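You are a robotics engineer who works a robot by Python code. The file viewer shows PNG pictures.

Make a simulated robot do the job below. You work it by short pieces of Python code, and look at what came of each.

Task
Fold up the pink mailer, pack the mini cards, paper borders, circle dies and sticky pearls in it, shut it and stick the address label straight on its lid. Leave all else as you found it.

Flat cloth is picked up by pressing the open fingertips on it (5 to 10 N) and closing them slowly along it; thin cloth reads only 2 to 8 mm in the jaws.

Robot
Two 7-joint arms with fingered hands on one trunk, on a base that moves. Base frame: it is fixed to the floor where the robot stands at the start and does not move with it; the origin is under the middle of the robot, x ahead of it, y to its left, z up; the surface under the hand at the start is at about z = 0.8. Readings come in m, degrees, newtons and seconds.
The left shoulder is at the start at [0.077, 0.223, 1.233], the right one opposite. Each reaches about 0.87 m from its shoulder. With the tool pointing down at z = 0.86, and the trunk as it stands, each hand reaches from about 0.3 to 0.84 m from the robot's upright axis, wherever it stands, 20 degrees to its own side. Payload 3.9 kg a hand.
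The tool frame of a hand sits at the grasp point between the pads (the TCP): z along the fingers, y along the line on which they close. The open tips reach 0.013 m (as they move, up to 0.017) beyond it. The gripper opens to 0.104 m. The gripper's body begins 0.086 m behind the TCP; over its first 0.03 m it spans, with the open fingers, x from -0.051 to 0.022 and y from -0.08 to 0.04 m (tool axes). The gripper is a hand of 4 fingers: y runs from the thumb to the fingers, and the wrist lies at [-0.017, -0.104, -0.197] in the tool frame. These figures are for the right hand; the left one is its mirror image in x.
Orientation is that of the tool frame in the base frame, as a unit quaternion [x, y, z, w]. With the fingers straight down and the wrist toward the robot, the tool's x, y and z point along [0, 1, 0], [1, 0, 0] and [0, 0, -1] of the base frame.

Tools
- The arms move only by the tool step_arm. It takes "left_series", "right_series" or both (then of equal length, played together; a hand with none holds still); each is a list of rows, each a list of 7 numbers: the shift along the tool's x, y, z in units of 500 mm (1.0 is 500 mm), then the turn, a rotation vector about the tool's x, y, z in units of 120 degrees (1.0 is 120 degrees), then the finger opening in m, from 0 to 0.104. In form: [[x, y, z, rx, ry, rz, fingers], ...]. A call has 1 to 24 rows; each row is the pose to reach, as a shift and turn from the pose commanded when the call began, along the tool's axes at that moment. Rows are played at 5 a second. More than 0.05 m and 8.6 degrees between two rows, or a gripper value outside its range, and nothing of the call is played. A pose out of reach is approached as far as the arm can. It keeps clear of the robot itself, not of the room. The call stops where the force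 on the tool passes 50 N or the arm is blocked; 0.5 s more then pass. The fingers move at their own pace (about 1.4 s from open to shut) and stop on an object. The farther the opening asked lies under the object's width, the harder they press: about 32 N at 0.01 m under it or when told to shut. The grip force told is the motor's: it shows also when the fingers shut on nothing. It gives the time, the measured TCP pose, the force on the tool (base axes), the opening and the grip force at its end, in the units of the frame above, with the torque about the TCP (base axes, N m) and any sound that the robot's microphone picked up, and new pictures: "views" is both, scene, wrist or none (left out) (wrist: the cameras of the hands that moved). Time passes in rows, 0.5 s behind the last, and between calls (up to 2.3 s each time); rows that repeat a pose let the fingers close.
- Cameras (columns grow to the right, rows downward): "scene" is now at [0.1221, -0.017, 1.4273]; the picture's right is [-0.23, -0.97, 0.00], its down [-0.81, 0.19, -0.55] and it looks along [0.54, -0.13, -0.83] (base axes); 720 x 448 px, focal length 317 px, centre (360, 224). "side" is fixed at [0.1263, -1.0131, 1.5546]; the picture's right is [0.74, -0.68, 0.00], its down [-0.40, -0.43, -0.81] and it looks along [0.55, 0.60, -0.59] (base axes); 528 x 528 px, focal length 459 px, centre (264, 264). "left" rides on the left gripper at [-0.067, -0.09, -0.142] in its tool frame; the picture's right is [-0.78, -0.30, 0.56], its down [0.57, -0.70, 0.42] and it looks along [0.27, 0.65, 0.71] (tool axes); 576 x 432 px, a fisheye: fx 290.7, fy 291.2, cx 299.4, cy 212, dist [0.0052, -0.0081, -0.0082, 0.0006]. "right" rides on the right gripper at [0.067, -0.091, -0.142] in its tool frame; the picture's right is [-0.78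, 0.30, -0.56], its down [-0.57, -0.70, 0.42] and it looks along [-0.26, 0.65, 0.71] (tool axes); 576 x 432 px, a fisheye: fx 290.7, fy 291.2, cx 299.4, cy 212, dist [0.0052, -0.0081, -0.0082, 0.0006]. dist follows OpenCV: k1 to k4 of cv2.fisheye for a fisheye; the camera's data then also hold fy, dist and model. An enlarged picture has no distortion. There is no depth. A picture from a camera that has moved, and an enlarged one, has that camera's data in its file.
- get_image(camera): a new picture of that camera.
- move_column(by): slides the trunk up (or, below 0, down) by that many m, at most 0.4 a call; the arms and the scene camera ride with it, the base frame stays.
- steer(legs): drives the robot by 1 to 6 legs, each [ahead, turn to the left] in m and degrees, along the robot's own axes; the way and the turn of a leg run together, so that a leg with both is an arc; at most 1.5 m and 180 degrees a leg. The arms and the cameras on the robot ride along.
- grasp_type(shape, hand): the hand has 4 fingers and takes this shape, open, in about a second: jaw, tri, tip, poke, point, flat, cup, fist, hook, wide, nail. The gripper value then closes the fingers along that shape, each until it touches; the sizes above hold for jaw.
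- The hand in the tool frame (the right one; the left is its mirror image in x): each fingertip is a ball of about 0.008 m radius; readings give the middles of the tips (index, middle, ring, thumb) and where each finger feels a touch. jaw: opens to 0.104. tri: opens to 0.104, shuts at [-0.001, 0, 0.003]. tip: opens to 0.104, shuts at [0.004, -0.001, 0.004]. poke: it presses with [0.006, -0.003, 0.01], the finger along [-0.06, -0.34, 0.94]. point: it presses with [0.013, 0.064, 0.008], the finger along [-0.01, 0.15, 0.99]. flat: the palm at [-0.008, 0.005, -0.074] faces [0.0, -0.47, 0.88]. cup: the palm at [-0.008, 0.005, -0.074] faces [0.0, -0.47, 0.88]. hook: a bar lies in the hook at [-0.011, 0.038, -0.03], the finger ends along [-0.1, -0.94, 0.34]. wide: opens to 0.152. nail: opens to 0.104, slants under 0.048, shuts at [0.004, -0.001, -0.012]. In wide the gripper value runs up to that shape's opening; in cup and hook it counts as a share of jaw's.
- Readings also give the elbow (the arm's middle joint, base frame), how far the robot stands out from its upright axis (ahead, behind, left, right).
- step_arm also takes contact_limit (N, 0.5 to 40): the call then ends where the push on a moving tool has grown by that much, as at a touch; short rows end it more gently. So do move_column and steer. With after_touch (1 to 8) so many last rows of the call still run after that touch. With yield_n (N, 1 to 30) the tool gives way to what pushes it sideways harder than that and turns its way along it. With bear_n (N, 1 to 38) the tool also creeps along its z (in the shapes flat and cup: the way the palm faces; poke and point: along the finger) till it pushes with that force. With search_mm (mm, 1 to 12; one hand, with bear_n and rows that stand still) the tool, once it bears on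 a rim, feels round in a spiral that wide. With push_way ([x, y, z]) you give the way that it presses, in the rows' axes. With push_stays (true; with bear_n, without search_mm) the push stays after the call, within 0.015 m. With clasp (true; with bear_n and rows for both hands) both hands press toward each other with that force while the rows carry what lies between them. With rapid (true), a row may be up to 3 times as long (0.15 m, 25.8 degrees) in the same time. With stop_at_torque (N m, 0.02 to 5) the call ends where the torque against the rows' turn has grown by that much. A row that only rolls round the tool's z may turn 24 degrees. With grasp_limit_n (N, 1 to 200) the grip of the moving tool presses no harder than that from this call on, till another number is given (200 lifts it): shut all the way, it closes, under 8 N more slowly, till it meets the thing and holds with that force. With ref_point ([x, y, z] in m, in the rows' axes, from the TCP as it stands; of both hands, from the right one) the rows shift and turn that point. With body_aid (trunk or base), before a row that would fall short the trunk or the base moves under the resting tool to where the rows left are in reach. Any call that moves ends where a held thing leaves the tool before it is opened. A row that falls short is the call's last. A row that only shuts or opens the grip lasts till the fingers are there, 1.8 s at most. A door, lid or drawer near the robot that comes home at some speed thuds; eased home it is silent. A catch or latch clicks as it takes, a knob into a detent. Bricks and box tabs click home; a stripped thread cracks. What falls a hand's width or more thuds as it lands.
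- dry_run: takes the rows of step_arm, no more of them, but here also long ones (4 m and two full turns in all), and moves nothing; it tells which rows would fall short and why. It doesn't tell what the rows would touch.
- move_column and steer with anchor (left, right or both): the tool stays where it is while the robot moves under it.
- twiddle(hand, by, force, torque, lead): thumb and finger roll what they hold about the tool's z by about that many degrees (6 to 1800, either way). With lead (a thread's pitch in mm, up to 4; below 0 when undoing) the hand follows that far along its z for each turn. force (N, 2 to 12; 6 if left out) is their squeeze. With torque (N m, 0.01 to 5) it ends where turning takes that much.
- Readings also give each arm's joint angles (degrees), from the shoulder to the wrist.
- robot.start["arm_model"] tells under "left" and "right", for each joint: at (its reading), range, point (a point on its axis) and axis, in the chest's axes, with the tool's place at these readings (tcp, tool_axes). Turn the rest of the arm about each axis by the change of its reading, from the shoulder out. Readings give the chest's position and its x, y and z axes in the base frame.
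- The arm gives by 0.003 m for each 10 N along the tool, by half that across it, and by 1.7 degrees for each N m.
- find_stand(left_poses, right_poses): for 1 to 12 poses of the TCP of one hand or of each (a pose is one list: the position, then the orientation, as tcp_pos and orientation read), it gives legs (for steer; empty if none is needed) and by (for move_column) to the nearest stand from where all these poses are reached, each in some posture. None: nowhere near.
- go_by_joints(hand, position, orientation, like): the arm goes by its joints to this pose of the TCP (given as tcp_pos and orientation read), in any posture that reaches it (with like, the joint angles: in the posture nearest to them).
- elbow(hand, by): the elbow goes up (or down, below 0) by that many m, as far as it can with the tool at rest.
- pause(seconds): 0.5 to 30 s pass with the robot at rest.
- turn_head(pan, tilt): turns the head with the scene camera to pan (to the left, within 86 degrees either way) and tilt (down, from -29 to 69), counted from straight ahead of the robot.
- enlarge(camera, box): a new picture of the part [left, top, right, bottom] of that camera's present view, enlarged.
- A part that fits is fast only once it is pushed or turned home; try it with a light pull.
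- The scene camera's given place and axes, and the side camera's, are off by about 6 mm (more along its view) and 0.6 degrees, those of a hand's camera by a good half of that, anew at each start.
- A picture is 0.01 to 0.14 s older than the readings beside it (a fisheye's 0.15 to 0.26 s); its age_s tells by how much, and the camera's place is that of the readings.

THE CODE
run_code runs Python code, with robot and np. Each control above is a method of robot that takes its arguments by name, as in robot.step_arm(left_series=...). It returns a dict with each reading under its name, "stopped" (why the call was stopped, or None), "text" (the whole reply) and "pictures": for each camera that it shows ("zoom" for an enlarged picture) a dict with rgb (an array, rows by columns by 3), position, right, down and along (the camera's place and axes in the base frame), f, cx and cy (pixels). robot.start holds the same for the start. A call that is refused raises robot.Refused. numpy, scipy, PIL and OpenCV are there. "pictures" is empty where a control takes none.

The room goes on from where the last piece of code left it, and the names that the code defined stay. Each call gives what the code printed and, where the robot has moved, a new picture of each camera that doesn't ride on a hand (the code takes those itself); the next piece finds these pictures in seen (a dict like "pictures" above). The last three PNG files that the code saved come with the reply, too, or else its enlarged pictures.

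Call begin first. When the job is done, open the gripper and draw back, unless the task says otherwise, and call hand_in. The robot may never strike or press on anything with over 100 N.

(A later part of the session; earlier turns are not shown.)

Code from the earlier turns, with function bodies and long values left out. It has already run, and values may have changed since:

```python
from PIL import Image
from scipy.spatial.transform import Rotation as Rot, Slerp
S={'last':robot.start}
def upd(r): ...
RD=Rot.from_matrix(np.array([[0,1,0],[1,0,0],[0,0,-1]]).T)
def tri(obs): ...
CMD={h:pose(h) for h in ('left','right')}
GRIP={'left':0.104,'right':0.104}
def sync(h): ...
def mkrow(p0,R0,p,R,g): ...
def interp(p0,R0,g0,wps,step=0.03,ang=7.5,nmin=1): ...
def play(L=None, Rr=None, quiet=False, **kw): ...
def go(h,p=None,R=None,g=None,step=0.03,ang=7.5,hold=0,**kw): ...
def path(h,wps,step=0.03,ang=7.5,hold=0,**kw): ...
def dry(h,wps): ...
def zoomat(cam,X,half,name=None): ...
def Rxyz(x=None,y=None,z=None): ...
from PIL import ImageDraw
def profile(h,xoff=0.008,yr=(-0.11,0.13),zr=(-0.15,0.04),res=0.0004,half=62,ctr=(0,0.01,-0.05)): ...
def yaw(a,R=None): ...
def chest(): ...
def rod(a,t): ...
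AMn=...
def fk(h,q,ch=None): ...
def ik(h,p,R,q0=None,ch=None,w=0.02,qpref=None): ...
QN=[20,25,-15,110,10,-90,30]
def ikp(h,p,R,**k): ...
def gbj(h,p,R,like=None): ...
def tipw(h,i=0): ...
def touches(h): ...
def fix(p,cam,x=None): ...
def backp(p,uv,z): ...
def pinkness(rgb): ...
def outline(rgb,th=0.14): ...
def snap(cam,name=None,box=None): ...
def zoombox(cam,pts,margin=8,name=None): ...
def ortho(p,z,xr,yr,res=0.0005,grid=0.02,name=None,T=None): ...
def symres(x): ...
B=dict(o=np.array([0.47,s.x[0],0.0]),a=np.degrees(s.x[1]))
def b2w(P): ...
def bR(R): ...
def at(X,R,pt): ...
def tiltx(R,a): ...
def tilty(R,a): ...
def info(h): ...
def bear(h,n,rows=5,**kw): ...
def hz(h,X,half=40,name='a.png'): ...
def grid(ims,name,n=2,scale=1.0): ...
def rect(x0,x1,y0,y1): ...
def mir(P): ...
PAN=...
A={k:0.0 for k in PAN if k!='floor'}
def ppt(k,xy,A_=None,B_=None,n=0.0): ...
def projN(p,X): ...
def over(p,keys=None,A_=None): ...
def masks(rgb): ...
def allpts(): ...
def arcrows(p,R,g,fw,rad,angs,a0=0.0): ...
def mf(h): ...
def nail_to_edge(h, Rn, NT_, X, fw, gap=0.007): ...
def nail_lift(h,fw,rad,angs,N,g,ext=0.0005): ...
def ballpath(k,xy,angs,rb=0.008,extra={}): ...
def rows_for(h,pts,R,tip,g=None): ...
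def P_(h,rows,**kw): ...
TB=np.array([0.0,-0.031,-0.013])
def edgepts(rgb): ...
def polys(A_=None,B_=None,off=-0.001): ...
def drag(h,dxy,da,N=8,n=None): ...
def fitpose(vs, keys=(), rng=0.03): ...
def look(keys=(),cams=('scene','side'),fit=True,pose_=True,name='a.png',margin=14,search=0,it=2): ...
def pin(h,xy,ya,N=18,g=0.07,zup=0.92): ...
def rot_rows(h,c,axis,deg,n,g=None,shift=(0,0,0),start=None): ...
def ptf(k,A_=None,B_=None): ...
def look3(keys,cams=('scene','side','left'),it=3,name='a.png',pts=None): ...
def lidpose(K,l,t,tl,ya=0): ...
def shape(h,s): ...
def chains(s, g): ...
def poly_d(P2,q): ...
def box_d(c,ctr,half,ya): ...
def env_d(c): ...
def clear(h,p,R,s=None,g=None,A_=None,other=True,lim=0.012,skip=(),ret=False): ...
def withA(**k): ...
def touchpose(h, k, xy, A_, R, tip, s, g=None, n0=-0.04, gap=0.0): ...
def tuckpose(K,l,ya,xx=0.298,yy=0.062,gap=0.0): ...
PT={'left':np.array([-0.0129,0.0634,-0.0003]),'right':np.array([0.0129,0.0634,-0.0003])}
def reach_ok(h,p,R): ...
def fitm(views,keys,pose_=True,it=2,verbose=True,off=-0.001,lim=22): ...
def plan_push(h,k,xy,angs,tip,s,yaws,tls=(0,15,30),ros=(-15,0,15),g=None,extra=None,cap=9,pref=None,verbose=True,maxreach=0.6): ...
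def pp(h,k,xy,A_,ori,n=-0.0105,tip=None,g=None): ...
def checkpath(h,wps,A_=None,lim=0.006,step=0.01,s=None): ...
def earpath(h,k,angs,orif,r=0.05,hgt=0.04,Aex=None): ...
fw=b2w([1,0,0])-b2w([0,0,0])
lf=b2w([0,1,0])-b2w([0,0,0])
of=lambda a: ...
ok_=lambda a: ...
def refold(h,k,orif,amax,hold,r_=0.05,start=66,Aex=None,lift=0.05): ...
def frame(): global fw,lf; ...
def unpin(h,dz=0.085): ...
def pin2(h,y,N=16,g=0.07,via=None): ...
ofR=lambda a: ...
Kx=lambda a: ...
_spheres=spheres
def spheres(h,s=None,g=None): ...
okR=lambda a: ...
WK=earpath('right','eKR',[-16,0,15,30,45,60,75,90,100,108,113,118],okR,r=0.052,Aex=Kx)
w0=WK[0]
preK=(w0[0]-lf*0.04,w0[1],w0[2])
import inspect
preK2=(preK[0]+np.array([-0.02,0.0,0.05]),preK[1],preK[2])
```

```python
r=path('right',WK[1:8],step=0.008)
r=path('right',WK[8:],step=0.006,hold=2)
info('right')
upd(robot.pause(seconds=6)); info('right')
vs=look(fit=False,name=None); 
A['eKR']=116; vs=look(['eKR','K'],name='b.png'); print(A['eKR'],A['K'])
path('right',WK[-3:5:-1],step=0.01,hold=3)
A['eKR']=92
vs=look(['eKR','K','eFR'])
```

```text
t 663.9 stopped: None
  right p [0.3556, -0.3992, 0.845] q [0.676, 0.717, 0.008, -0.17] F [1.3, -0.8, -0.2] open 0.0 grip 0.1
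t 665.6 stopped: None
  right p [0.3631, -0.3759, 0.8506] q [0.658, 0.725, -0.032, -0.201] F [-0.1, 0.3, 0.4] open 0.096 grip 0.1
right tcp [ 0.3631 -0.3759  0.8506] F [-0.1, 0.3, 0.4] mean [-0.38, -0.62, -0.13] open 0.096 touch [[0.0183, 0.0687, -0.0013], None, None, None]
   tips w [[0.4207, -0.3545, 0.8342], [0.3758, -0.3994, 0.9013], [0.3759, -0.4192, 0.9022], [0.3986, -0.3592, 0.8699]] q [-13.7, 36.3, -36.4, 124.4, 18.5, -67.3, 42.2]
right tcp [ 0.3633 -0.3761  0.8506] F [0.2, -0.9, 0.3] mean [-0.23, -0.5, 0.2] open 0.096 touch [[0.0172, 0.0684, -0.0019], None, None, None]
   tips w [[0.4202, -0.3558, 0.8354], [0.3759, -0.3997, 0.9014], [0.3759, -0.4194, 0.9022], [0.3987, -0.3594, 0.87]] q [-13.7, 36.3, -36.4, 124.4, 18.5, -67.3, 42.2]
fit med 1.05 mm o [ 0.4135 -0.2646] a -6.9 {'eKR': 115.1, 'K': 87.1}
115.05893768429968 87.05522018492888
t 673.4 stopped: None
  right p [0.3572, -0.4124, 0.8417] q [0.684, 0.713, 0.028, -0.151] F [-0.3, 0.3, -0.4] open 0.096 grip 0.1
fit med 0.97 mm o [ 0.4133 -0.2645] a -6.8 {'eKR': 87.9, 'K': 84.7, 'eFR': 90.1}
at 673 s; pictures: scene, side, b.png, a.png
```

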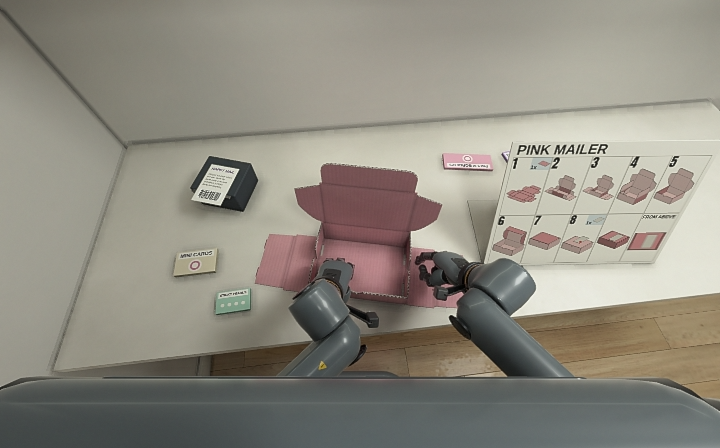

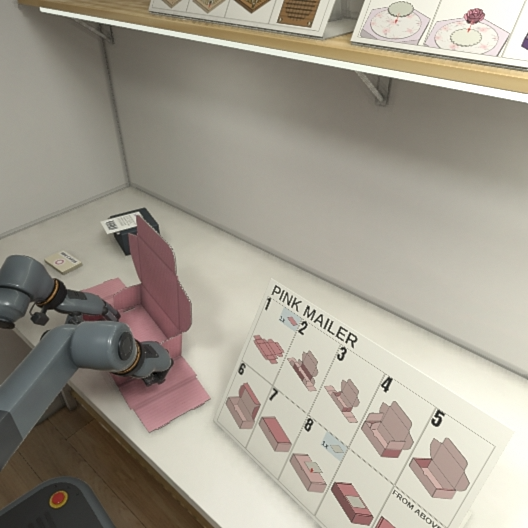

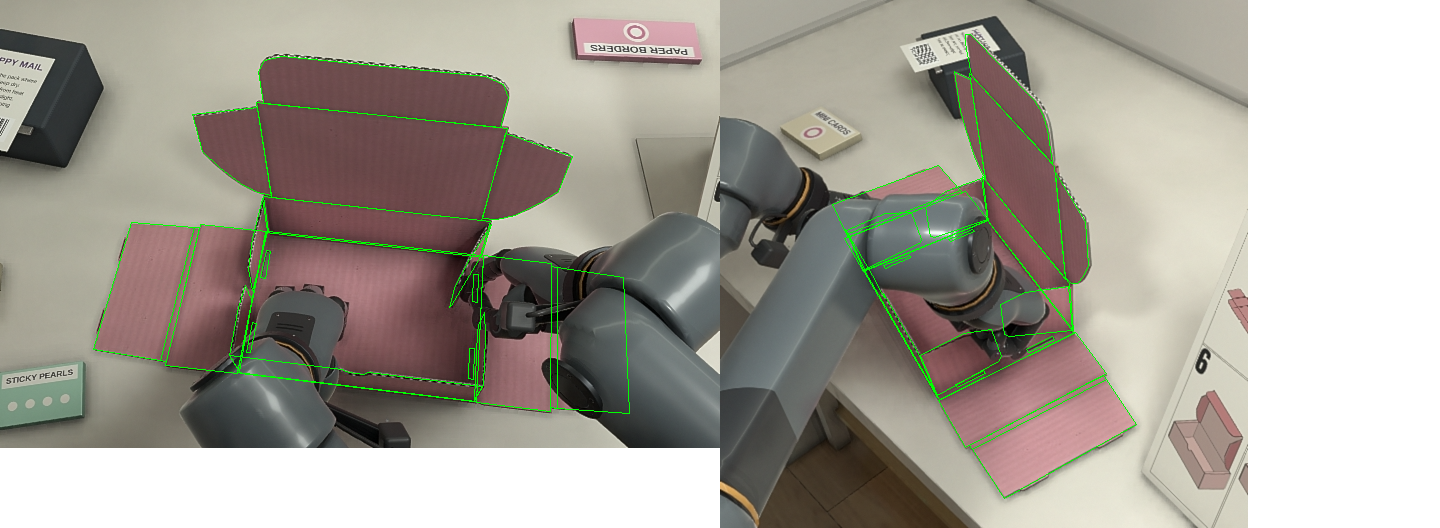

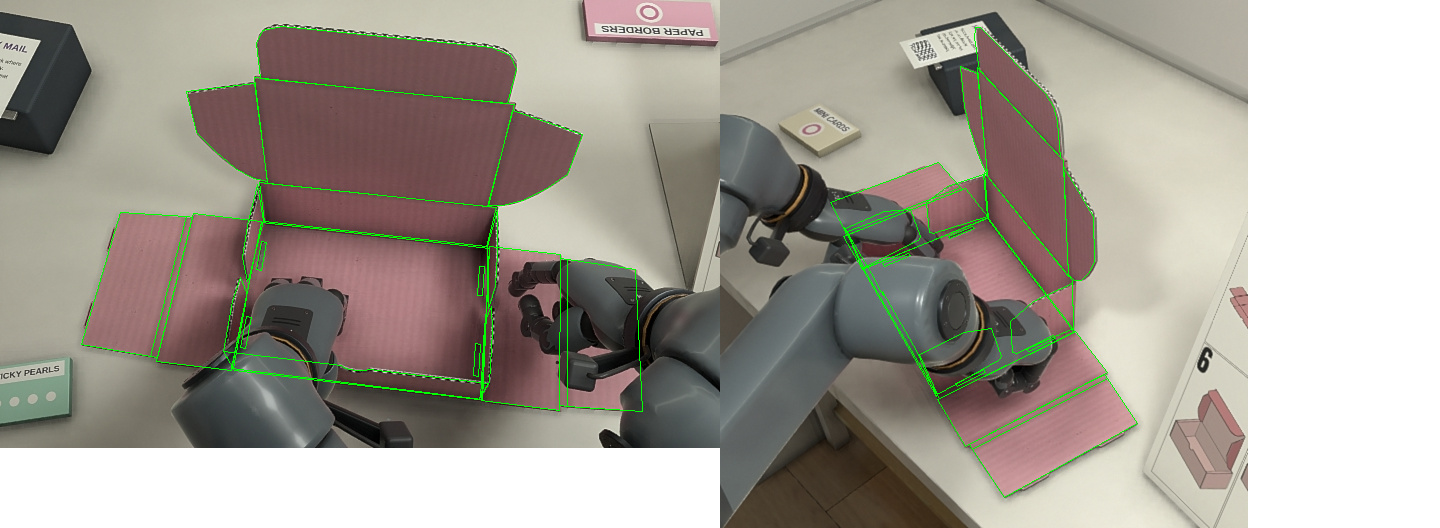

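```python
p,R=CMD['right']
wps=[(p+np.array([-0.02,-0.01,0.05]),R,GRIP['right'])]
print(checkpath('right',wps,lim=0.015))
path('right',wps,step=0.015)
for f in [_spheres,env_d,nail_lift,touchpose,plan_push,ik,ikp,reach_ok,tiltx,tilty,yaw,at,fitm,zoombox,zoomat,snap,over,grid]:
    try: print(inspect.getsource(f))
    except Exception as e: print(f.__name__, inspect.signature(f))
for k,v in PAN.items(): print(k,v[:3],np.round(v[3],4).tolist() if k[-1]=='R' or k in('lid','tuck','F','K','floor','slot0') else '')
```

```text
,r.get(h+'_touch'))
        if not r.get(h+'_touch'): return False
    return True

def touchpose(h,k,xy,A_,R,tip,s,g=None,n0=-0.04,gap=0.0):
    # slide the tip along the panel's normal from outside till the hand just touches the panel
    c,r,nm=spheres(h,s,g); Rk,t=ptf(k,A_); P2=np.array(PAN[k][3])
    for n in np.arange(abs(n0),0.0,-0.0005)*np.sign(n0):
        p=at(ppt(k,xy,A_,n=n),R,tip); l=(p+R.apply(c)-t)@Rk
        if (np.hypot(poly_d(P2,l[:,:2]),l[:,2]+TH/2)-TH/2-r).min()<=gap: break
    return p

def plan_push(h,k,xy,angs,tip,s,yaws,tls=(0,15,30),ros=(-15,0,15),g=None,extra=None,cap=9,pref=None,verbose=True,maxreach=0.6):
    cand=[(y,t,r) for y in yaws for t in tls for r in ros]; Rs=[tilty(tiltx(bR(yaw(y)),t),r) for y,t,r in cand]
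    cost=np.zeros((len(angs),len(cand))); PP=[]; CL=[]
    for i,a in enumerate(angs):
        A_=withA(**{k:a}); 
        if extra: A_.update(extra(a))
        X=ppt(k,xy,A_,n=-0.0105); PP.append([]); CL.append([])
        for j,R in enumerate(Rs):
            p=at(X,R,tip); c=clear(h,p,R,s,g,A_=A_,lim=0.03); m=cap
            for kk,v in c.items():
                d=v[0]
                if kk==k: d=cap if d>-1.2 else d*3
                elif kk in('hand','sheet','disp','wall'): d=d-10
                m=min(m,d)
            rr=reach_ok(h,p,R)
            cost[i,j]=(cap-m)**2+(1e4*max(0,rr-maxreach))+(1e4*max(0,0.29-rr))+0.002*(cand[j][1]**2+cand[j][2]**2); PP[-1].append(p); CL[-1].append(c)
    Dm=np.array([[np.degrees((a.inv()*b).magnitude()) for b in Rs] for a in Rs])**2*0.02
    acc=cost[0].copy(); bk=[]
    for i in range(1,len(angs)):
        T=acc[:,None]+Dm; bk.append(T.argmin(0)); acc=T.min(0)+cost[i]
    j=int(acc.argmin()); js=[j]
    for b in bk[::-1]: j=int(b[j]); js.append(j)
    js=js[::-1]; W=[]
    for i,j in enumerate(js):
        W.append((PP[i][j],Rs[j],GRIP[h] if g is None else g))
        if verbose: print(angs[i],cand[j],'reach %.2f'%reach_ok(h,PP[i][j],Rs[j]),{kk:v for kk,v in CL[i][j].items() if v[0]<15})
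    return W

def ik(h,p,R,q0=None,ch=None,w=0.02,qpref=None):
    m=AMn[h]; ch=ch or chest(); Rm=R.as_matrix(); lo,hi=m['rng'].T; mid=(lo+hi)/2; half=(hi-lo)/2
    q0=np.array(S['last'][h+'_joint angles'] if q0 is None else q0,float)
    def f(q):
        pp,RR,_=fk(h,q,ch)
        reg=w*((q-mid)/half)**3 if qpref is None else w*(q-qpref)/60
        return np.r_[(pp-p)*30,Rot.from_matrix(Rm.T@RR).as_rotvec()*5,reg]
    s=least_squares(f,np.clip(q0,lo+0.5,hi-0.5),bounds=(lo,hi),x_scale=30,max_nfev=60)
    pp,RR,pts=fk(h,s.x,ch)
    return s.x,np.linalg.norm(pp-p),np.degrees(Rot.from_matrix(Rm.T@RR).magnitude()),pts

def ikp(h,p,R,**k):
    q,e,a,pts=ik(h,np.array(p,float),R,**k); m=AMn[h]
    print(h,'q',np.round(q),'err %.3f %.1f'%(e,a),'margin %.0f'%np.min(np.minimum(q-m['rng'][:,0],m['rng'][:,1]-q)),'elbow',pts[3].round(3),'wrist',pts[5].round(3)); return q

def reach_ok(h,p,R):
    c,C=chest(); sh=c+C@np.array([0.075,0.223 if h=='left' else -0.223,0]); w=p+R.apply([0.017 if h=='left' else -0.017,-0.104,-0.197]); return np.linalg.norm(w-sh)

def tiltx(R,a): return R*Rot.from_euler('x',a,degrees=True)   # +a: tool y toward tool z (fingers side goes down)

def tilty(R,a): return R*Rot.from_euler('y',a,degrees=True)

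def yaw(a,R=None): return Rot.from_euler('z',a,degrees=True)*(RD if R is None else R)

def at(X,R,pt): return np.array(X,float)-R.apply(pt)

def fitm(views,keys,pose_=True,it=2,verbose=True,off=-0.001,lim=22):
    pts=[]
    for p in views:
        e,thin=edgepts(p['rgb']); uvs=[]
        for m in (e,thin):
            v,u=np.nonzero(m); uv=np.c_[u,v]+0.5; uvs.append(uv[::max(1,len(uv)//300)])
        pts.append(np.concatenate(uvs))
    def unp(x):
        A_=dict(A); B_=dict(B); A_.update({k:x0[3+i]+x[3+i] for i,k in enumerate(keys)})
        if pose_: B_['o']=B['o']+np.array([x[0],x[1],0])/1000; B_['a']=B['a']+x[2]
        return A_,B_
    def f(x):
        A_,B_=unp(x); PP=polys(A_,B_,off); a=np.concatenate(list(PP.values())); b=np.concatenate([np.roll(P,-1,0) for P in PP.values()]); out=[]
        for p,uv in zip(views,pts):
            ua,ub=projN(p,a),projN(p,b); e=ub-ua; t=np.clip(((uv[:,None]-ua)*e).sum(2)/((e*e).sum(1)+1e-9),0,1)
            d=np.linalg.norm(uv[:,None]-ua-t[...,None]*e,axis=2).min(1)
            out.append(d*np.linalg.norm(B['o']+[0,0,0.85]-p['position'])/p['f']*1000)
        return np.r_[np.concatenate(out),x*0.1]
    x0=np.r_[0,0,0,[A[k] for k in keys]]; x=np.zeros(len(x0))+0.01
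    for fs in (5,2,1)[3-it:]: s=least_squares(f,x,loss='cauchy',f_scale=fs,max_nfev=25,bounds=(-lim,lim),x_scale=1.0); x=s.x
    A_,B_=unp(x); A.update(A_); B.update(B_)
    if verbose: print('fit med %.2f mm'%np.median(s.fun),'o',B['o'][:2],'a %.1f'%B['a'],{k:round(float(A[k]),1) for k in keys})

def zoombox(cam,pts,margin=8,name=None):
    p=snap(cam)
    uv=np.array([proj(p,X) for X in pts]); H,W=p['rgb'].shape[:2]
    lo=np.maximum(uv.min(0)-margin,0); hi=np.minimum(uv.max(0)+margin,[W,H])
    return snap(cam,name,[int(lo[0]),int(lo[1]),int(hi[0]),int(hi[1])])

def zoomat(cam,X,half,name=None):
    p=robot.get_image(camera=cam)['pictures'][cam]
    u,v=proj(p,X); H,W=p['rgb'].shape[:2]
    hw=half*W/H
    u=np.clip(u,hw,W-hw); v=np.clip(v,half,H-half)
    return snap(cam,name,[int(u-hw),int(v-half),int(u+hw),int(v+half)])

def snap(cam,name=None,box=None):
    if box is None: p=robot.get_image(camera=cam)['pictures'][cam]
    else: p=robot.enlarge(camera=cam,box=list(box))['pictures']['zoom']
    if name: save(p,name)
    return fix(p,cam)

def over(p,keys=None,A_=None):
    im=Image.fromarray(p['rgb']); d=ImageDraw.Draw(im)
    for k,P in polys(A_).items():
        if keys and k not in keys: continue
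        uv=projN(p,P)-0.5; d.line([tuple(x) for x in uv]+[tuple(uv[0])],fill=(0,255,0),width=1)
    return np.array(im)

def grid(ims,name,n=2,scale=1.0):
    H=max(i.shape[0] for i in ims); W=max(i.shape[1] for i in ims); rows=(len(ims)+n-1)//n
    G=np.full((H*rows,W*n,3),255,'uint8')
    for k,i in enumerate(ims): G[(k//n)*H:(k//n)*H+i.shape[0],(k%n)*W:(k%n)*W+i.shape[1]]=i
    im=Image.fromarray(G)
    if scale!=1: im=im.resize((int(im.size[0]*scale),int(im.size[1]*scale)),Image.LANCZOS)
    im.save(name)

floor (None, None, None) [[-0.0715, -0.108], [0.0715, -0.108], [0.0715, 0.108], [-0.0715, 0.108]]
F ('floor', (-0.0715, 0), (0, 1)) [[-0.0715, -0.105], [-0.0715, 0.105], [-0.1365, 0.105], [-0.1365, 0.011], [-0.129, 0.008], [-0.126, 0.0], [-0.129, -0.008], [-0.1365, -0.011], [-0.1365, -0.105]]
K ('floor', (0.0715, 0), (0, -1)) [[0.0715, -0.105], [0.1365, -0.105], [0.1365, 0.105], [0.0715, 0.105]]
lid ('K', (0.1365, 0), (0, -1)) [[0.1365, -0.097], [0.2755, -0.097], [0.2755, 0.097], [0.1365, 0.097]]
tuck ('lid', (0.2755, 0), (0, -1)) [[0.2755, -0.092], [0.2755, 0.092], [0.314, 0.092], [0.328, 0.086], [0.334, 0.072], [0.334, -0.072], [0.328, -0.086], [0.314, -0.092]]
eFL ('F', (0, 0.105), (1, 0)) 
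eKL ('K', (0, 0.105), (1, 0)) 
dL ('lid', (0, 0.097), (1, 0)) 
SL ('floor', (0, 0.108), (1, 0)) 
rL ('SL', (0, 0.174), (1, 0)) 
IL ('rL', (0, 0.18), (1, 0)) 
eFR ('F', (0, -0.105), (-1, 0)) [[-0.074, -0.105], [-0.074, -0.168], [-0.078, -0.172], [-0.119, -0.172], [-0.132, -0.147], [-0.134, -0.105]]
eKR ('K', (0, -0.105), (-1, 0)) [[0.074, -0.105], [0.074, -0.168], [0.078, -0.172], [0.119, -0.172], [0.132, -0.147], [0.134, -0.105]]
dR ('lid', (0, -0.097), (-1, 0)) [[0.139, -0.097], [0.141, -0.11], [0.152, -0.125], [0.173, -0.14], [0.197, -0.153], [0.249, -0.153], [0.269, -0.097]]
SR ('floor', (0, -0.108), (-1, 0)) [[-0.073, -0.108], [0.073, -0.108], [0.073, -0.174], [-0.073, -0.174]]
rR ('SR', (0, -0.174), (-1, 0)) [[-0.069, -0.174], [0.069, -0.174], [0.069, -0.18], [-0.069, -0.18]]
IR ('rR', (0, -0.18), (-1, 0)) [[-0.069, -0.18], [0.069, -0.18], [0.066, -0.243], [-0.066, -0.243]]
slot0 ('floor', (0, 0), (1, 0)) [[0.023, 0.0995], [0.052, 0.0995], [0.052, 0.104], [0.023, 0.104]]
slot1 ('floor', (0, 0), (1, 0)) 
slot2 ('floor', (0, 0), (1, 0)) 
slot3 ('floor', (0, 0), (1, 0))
at 675 s; pictures: scene, side
```

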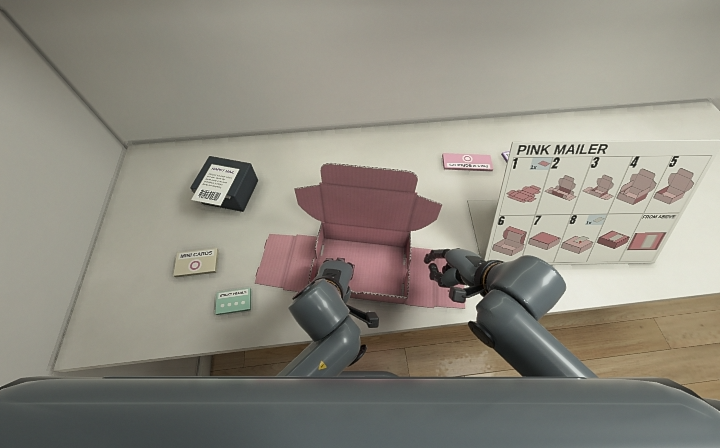

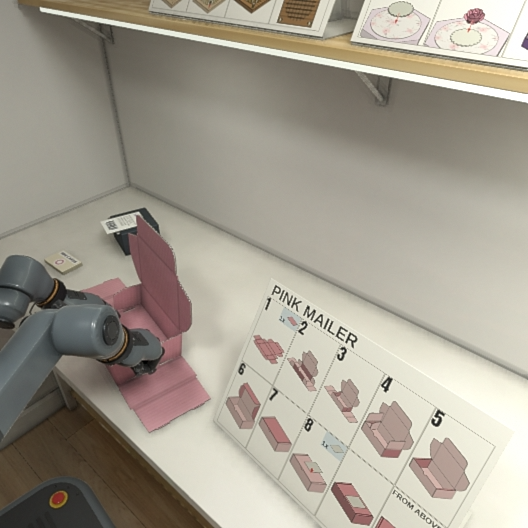

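```python
info('right'); info('left')
print(PT,TB)
```

```text
right tcp [ 0.34   -0.4206  0.89  ] F [-0.3, 0.6, 0.3] mean None open 0.096 touch None
   tips w [[0.4002, -0.4044, 0.883], [0.3433, -0.4453, 0.9417], [0.3418, -0.465, 0.9422], [0.3734, -0.4067, 0.9146]] q [-28.7, 43.2, -29.2, 136.3, 12.1, -58.0, 44.1]
left tcp [ 0.3488 -0.22    0.8197] F [-3.2, 0.9, 17.3] mean None open 0.068 touch [None, [0.0113, 0.0429, 0.0131], None, None]
   tips w [[0.389, -0.2358, 0.8121], [0.393, -0.2141, 0.8126], [0.3951, -0.1929, 0.8169], [0.3047, -0.2143, 0.8201]] q [-21.1, 13.3, -50.6, 109.9, -29.3, -61.7, 45.3]
{'left': array([-0.0129,  0.0634, -0.0003]), 'right': array([ 0.0129,  0.0634, -0.0003])} [ 0.    -0.031 -0.013]
at 675 s; pictures: none, as the robot has not moved
```

```python
def w2b(P): return Rot.from_euler('z',-B['a'],degrees=True).apply(np.asarray(P,float)-B['o'])
def section(items,name,ax=(1,2),rng=((-0.33,0.10),(0.78,1.02)),sc=1300,n=3,keys=None):
    # items: list of (h,p,R,s,g,A_,label); drawn in box axes
    ims=[]
    for it in items:
        W=int((rng[0][1]-rng[0][0])*sc); H=int((rng[1][1]-rng[1][0])*sc)
        im=Image.new('RGB',(W,H),'white'); d=ImageDraw.Draw(im)
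        f=lambda P:((P[ax[0]]-rng[0][0])*sc,H-(P[ax[1]]-rng[1][0])*sc)
        h,p,R,s,g,A_,lab=it
        if ax[1]==2: d.line([(0,H-(0.801-rng[1][0])*sc),(W,H-(0.801-rng[1][0])*sc)],fill='gray')
        for k,P in polys(A_).items():
            if keys and k not in keys: continue
            uv=[f(x) for x in w2b(P)]; d.line(uv+[uv[0]],fill=(220,0,120) if k[0] in 'SrI' else (255,170,200),width=2 if k[0] in 'SrI' else 1)
        c,r,nm=spheres(h,s,g); c=w2b(p+R.apply(c))
        for ci,ri,ni in zip(c,r,nm):
            u,v=f(ci); d.ellipse([u-ri*sc,v-ri*sc,u+ri*sc,v+ri*sc],outline=(0,0,200) if ni[0]=='t' else (0,130,0) if ni[0] in 'imr' else (120,120,120))
        d.text((4,4),lab,fill='black'); ims.append(np.array(im))
    grid(ims,name,n)
items=[]
for s,g in (('jaw',0.104),('jaw',0.06),('jaw',0.02),('wide',0.15),('nail',0.045),('point',0.096)):
    try: items.append(('right',b2w([0,-0.10,0.87]),bR(yaw(90)),s,g,withA(SR=90,rR=45,IR=45),s+str(g))); spheres('right',s,g)
    except Exception as e: print(s,e); items.pop()
section(items,'a.png',rng=((-0.3,0.1),(0.78,1.1)))
```

```text
wide cannot access local variable 'C' where it is not associated with a value
at 675 s; pictures: a.png
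```

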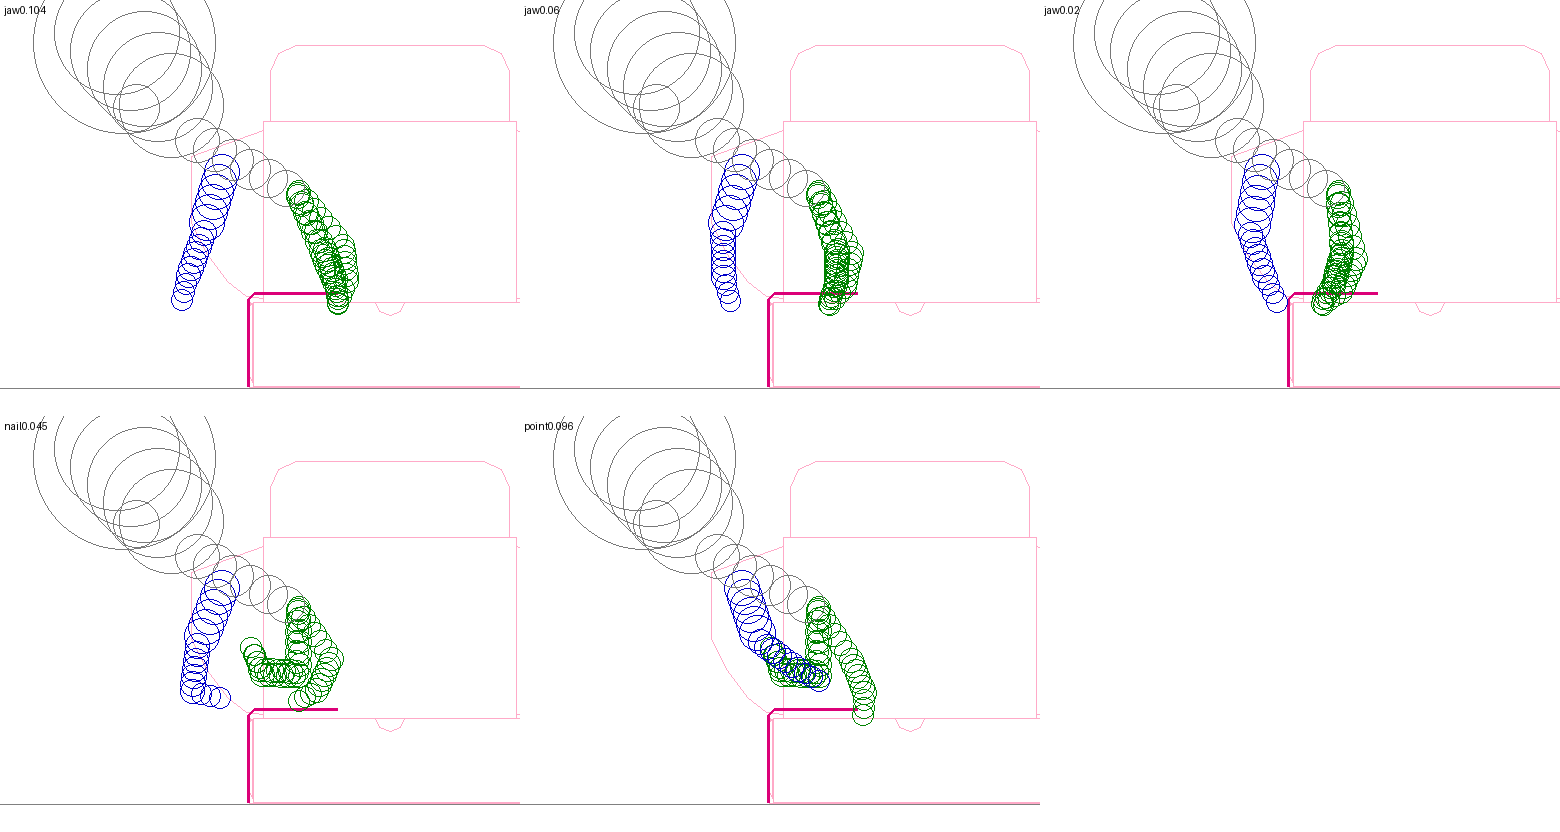

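```python
print(chest()[0], AMn['right']['rng'].tolist())
def hookpose(h,X,ya,tl,ro=0):
    R=tilty(tiltx(bR(yaw(ya)),tl),ro); return (at(X,R,TB),R,0.045)
for ya in (50,60,75,90):
    for tl in (-30,-40):
        w=hookpose('right',b2w([-0.03,-0.266,0.819]),ya,tl)
        print(ya,tl,clear('right',w[0],w[1],'nail',0.045,lim=0.04)); ikp('right',w[0],w[1],q0=QN)
```

```text
[ 0.0085 -0.25    1.3234] [[-66.0, 170.0], [-23.0, 147.0], [-147.0, 147.0], [2.0, 144.0], [-164.0, 164.0], [-115.0, 115.0], [-172.0, 172.0]]
50 -30 {'IR': (19.5, 'ttip'), 'table': (2.3, 't2')}
right q [-11.  73. -55. 109.  47.  25.  -8.] err 0.000 0.0 margin 35 elbow [ 0.057 -0.743  1.218] wrist [ 0.25  -0.644  0.941]
50 -40 {'IR': (19.5, 'ttip'), 'table': (-1.2, 't2')}
right q [ -9.  71. -60. 102.  42.  40.  -5.] err 0.000 0.0 margin 42 elbow [ 0.059 -0.737  1.204] wrist [ 0.236 -0.657  0.912]
60 -30 {'IR': (19.5, 'ttip'), 'table': (2.3, 't2')}
right q [-28.  40.  -4. 106. 110. -46. -91.] err 0.000 0.0 margin 38 elbow [-0.032 -0.651  1.119] wrist [ 0.272 -0.659  0.941]
60 -40 {'IR': (19.5, 'ttip'), 'table': (-1.2, 't2')}
right q [ -3.  71. -65.  95.  29.  45.   7.] err 0.000 0.0 margin 49 elbow [ 0.08  -0.738  1.205] wrist [ 0.261 -0.675  0.912]
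75 -30 {'IR': (19.5, 'ttip'), 'table': (2.3, 't2')}
right q [-22.  32.   2. 100. 102. -68. -93.] err 0.000 0.0 margin 44 elbow [-0.006 -0.625  1.09 ] wrist [ 0.31  -0.676  0.941]
75 -40 {'IR': (19.5, 'ttip'), 'table': (-1.2, 't2')}
right q [ -20.   28.    6.   92.  110.  -76. -101.] err 0.000 0.0 margin 39 elbow [ 0.003 -0.61   1.078] wrist [ 0.303 -0.693  0.912]
90 -30 {'IR': (19.5, 'ttip'), 'table': (2.3, 't2')}
right q [ -14.   41.   -7.   94.  109.  -75. -100.] err 0.000 0.0 margin 40 elbow [ 0.038 -0.66   1.105] wrist [ 0.35  -0.681  0.941]
90 -40 {'IR': (19.5, 'ttip'), 'table': (-1.2, 't2')}
right q [ -11.   37.   -3.   85.  116.  -84. -106.] err 0.000 0.0 margin 31 elbow [ 0.05  -0.647  1.092] wrist [ 0.348 -0.7    0.912]
at 675 s; pictures: none, as the robot has not moved
```

```python
print(clear('right',*CMD['right'],'jaw',0.104,lim=0.04))
w0=hookpose('right',b2w([-0.03,-0.262,0.885]),75,-32)
w1=hookpose('right',b2w([-0.03,-0.262,0.821]),75,-32)
print(checkpath('right',[(w0[0],w0[1],GRIP['right'])],lim=0.03))
print(dry('right',[w0,w1]))
go('right',w0[0],w0[1],step=0.025)
shape('right','nail'); go('right',g=0.045,hold=4); info('right')
print(checkpath('right',[w1],lim=0.03))
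go('right',w1[0],w1[1],step=0.01,contact_limit=3,hold=1); info('right')
vs=look(['K','F'],name=None)
grid([over(v) for v in vs]+[snap('right')['rgb']],'a.png',n=3,scale=0.78)
```

```text
{'eKR': (38.4, 'itip')}
{}
every row is in reach
right fingertips at the last pose, as now bent (base frame): [[0.371, -0.437, 0.851], [0.361, -0.527, 0.862], [0.376, -0.539, 0.864], [0.35, -0.472, 0.856]]
t 677.1 stopped: None
  right p [0.3654, -0.4885, 0.8811] q [0.185, 0.945, 0.268, 0.039] F [0.3, 0.2, -0.9] open 0.096 grip 0.1
right nail 0.0897 [[0.0119, 0.0582, 0.0017], [-0.0114, -0.0048, -0.0468], [-0.0303, -0.0076, -0.0544], [0.0024, -0.0551, 0.0032]]
t 680.2 stopped: None
  right p [0.3652, -0.489, 0.881] q [0.188, 0.945, 0.267, 0.039] F [0.2, -0.4, -0.6] open 0.0438 grip 0.2
right tcp [ 0.3652 -0.489   0.881 ] F [0.2, -0.4, -0.6] mean [-0.15, 0.23, 0.11] open 0.0438 touch None
   tips w [[0.3641, -0.4683, 0.9062], [0.3664, -0.5184, 0.918], [0.3813, -0.533, 0.9227], [0.3523, -0.5195, 0.8758]] q [14.7, 85.4, -79.7, 105.7, 18.3, 40.8, 20.1]
{'table': (3.6, 't2'), 'IR': (17.8, 'ttip')}
t 683.7 stopped: stopped in row 8 (right hand): the force on the tool changed by as much as was asked; the commanded pose now lies on the row's line, as far along as the tool got
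  right p [0.3627, -0.4897, 0.8202] q [0.187, 0.945, 0.267, 0.039] F [0.3, 0.1, 0.8] open 0.0448 grip 0.2
right tcp [ 0.3627 -0.4897  0.8202] F [0.3, 0.1, 0.8] mean None open 0.0448 touch [None, None, None, [-0.0018, -0.0563, -0.0102]]
   tips w [[0.3615, -0.469, 0.8454], [0.364, -0.5191, 0.8572], [0.3788, -0.5337, 0.862], [0.3498, -0.5202, 0.815]] q [14.1, 74.8, -81.7, 93.0, 17.4, 43.6, 18.2]
fit med 1.04 mm o [ 0.4131 -0.2644] a -6.8 {'K': 84.7, 'F': 85.7}
at 684 s; pictures: scene, side, a.png
```

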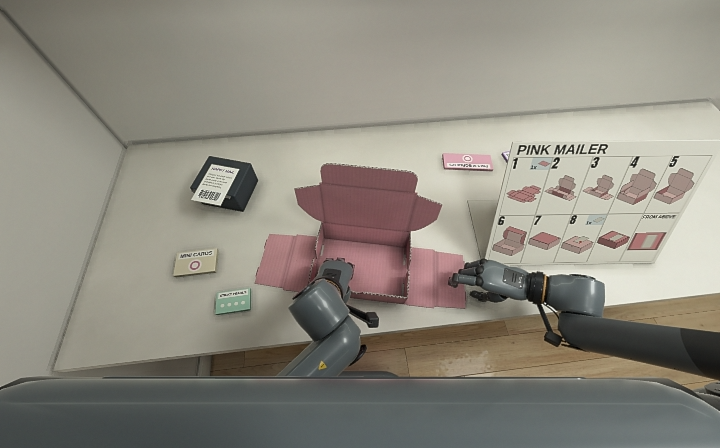

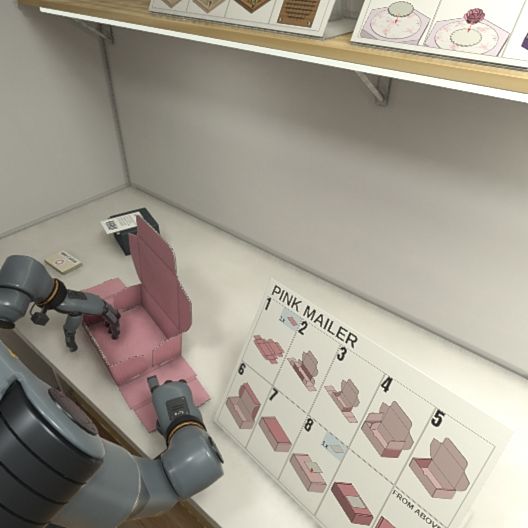

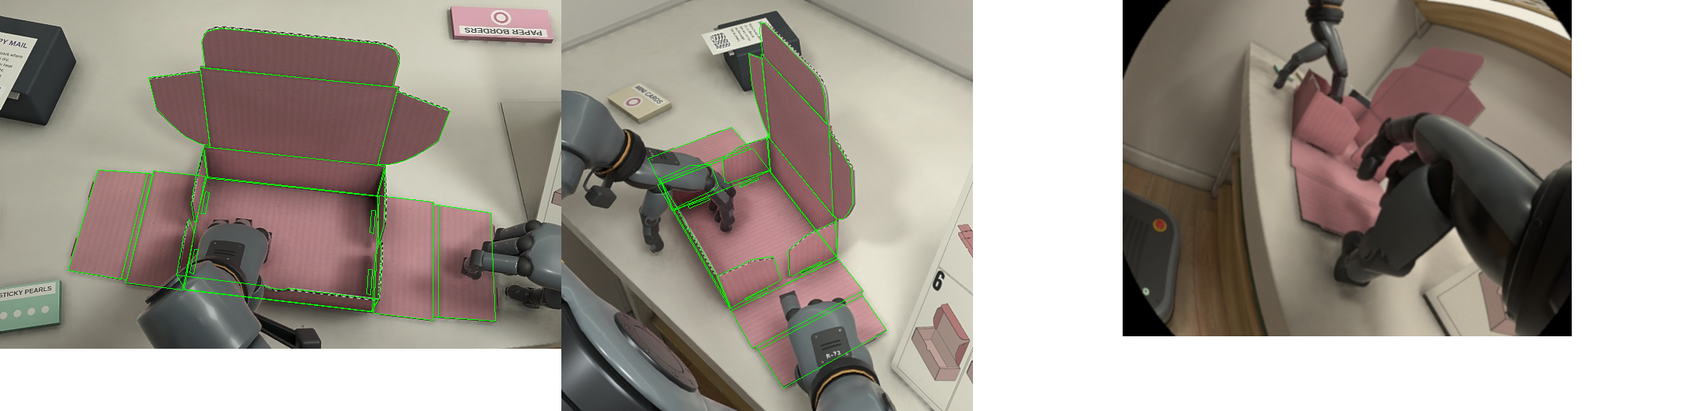

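```python
p,R=CMD['right']; go('right',p+[0,0,0.003],hold=1,quiet=True); info('right')
Rg=tiltx(bR(RD),6)
pp_=b2w([-0.0765,0.035,0.840])
print(checkpath('left',[(pp_,Rg,0.07)],lim=0.008))
go('left',CMD['left'][0]+[0,0,0.008],step=0.004,quiet=True)
go('left',pp_,Rg,0.06,step=0.008,hold=1,quiet=True); info('left')
go('left',g=0.025,hold=2,quiet=True); info('left')
go('left',g=0.0,hold=5,grasp_limit_n=30); info('left')
frame()
c=b2w([0,0.246,0.801])
rows=rot_rows('left',c,fw,-4.5,5)
print(rows[-1][0])
P_('left',rows+[rows[-1]]*2); info('left')
A['roll']=-3; A['dz']=12
vs=look(['roll','pitch','dz','F'],name=None,it=3)
grid([over(v) for v in vs]+[snap('right')['rgb']],'a.png',n=3,scale=0.78)
```

```text
right tcp [ 0.364  -0.4899  0.8228] F [0.4, -0.3, -0.5] mean None open 0.0444 touch None
   tips w [[0.3628, -0.4692, 0.8481], [0.3653, -0.5194, 0.8598], [0.3801, -0.534, 0.8645], [0.3511, -0.5204, 0.8175]] q [14.0, 75.3, -81.5, 93.6, 17.4, 43.5, 18.2]
{'floor': (5.8, 'mtip'), 'table': (7.8, 'mtip')}
left tcp [ 0.3382 -0.2183  0.8319] F [-0.9, -0.5, 0.0] mean None open 0.0587 touch None
   tips w [[0.373, -0.2318, 0.8222], [0.3765, -0.2113, 0.8223], [0.3793, -0.1896, 0.8271], [0.2994, -0.2138, 0.8345]] q [-21.5, 12.7, -50.8, 113.6, -26.5, -67.8, 42.2]
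left tcp [ 0.3382 -0.2184  0.8318] F [0.4, -0.6, 0.3] mean [-0.01, -0.08, 0.17] open 0.0239 touch None
   tips w [[0.3563, -0.2302, 0.8246], [0.3576, -0.2094, 0.8248], [0.3624, -0.1901, 0.8297], [0.3177, -0.216, 0.831]] q [-21.5, 12.7, -50.8, 113.5, -26.5, -67.7, 42.2]
t 691.0 stopped: None
  left p [0.3394, -0.2192, 0.8321] q [0.746, 0.663, -0.045, -0.052] F [0.0, 0.4, -0.9] open 0.0 grip 30.3
left tcp [ 0.3394 -0.2192  0.8321] F [0.0, 0.4, -0.9] mean [0.02, -0.23, 0.14] open 0.0 touch [[-0.0076, 0.0012, 0.0044], [0.0116, -0.0011, 0.0038], [0.0288, -0.0031, 0.0013], [-0.0004, -0.0032, 0.0007]]
   tips w [[0.3425, -0.2264, 0.827], [0.3458, -0.2091, 0.8283], [0.3458, -0.1898, 0.83], [0.3313, -0.2178, 0.8306]] q [-21.6, 12.8, -50.8, 113.6, -26.6, -67.7, 42.2]
[ 0.3417 -0.2169  0.8564]
t 692.5 stopped: None
  left p [0.3404, -0.2144, 0.8486] q [0.746, 0.661, -0.076, -0.027] F [0.7, -0.1, -1.1] open 0.0 grip 30.0
left tcp [ 0.3404 -0.2144  0.8486] F [0.7, -0.1, -1.1] mean [0.19, 0.1, -0.31] open 0.0 touch [[-0.0079, 0.0008, 0.0046], [0.0105, -0.0015, 0.0034], [0.0289, -0.0041, -0.0003], [0.0013, -0.0032, 0.0022]]
   tips w [[0.3449, -0.2224, 0.8446], [0.3451, -0.2043, 0.8439], [0.3448, -0.1863, 0.8455], [0.3323, -0.2132, 0.8471]] q [-22.7, 14.2, -48.7, 118.6, -21.0, -67.3, 40.1]
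fit med 1.02 mm o [ 0.4078 -0.2504] a 2.0 {'roll': -0.9, 'pitch': 7.0, 'dz': 10.1, 'F': 88.9}
at 693 s; pictures: scene, side, a.png
```

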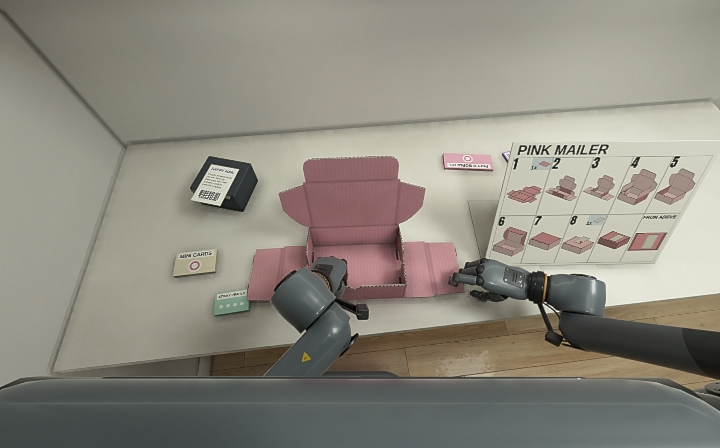

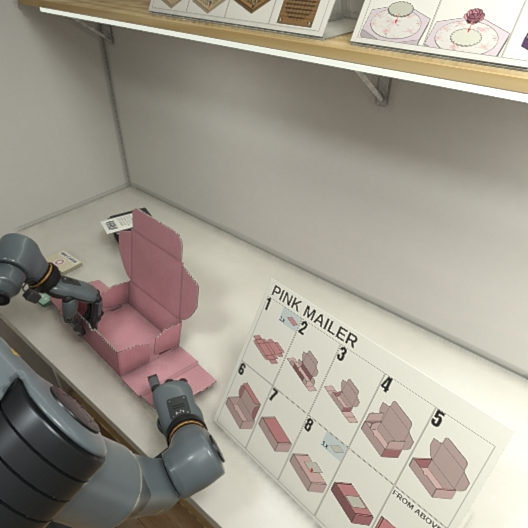

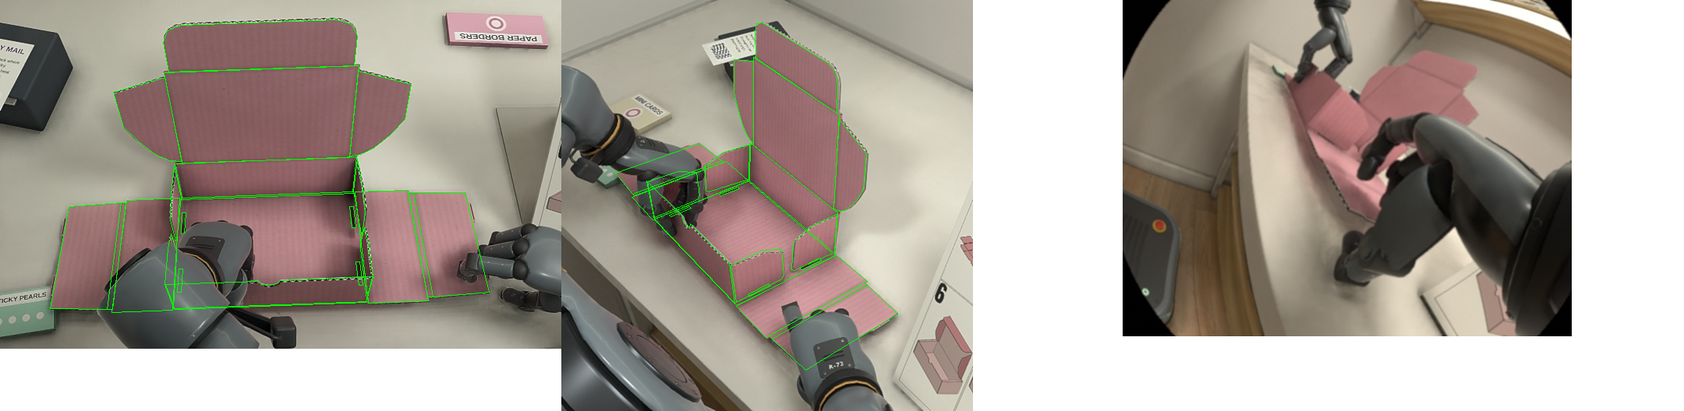

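```python
p,R=CMD['left']
rows=rot_rows('left',p,[0,0,1],-6,4,shift=(0,-0.004,0.006))
P_('left',rows,quiet=True)
frame(); rows=rot_rows('left',CMD['left'][0],fw,-2,2)
P_('left',rows+[rows[-1]]*2); info('left')
B['a']-=6; B['o']=B['o']+[0,-0.012,0]
vs=look(['roll','pitch','dz','F'],name=None,it=3)
grid([over(v) for v in vs]+[snap('right')['rgb']],'a.png',n=3,scale=0.78)
print('flap end',ppt('IR',(-0.066,-0.243)),ppt('IR',(-0.03,-0.243)),ppt('IR',(0.066,-0.243)),'ball',tipw('right',3))
print('left corner',ppt('IL',(-0.066,0.243)))
```

```text
t 694.7 stopped: None
  left p [0.3394, -0.2198, 0.8539] q [0.779, 0.621, -0.086, -0.015] F [0.3, 0.3, -0.5] open 0.0 grip 29.6
left tcp [ 0.3394 -0.2198  0.8539] F [0.3, 0.3, -0.5] mean [0.22, 0.0, 0.37] open 0.0 touch [[-0.0074, 0.0013, 0.0042], [0.0102, -0.002, 0.0032], [0.0286, -0.0059, 0.0003], [0.0016, -0.0029, 0.0026]]
   tips w [[0.3431, -0.2284, 0.8502], [0.3451, -0.2104, 0.8489], [0.3463, -0.191, 0.8507], [0.3315, -0.2178, 0.8523]] q [-21.6, 16.8, -48.4, 120.8, -14.8, -65.6, 35.0]
fit med 0.99 mm o [ 0.405  -0.2587] a -1.0 {'roll': -1.2, 'pitch': 10.0, 'dz': 13.5, 'F': 86.9}
flap end [ 0.3356 -0.5002  0.8331] [ 0.3711 -0.501   0.8268] [ 0.4656 -0.503   0.8102] ball [ 0.3514 -0.5202  0.8164]
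left corner [ 0.3445 -0.0144  0.8229]
at 695 s; pictures: scene, side, a.png
```

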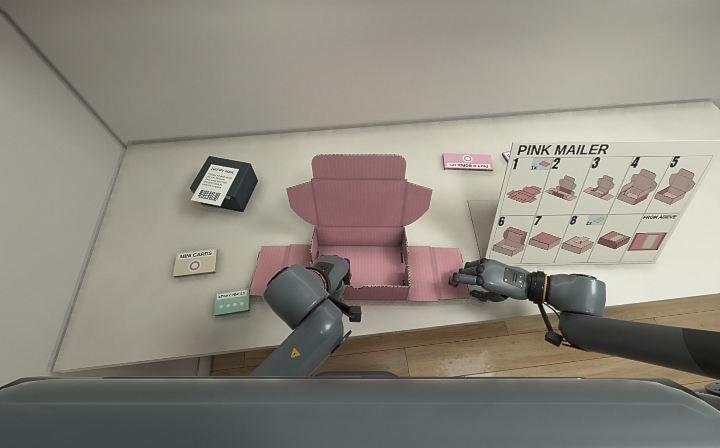

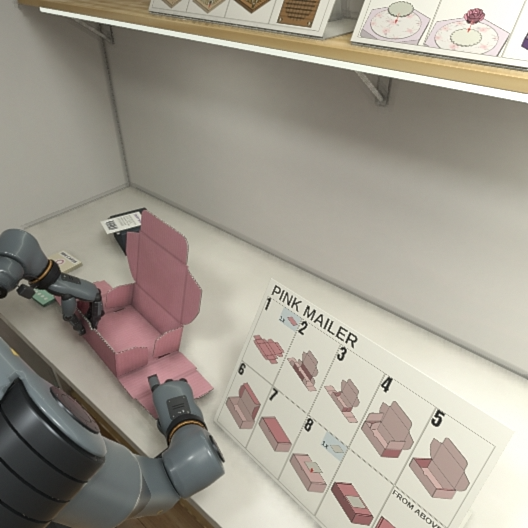

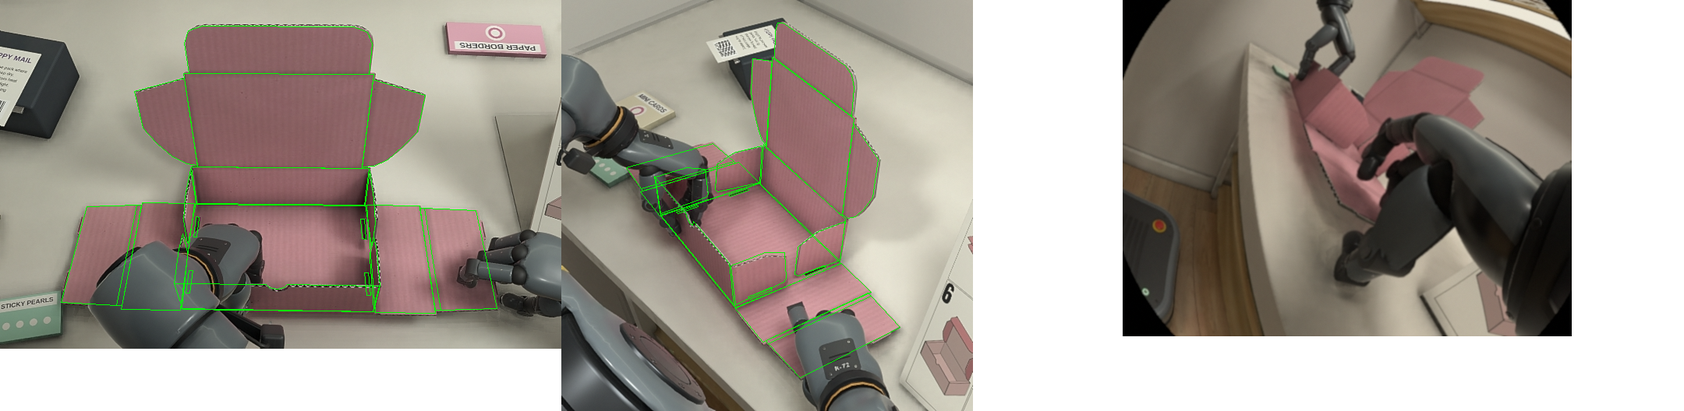

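```python
p,R=CMD['left']; go('left',p+[0,-0.007,0.004],step=0.004,hold=2,quiet=True)
vs=look(['roll','pitch','dz','F'],name=None,it=3)
e=ppt('IR',(-0.04,-0.243)); print('edge',e,'ball',tipw('right',3))
b=tipw('right',3); d=np.array([e[0]-b[0],e[1]+0.018-b[1],0]); print(d)
p,R=CMD['right']
go('right',p+[d[0],0,0],step=0.006,quiet=True)
go('right',p+d,step=0.005,hold=2,contact_limit=3); info('right')
vs=look(['roll','pitch','dz','F'],name=None,it=3)
grid([over(v) for v in vs]+[snap('right')['rgb']],'a.png',n=3,scale=0.78)
```

```text
fit med 0.91 mm o [ 0.4042 -0.266 ] a -1.6 {'roll': -1.6, 'pitch': 11.9, 'dz': 17.1, 'F': 85.4}
edge [ 0.3582 -0.5074  0.8353] ball [ 0.3514 -0.5202  0.8164]
[0.0069 0.0307 0.    ]
t 699.6 stopped: stopped in row 9 (right hand): the force on the tool changed by as much as was asked; the commanded pose now lies on the row's line, as far along as the tool got
  right p [0.3703, -0.4606, 0.8228] q [0.186, 0.944, 0.268, 0.038] F [-0.4, -1.4, -0.9] open 0.0453 grip 0.1
right tcp [ 0.3703 -0.4606  0.8228] F [-0.4, -1.4, -0.9] mean [0.65, -2.9, 0.6] open 0.0453 touch [None, None, None, [0.0026, -0.0388, -0.0372]]
   tips w [[0.3691, -0.44, 0.8481], [0.3717, -0.4901, 0.8597], [0.3866, -0.5046, 0.8644], [0.3579, -0.4919, 0.8167]] q [14.2, 73.3, -80.5, 95.9, 17.3, 39.0, 18.1]
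fit med 0.94 mm o [ 0.4046 -0.2647] a -1.8 {'roll': -1.4, 'pitch': 12.0, 'dz': 16.3, 'F': 84.9}
at 700 s; pictures: scene, side, a.png
```

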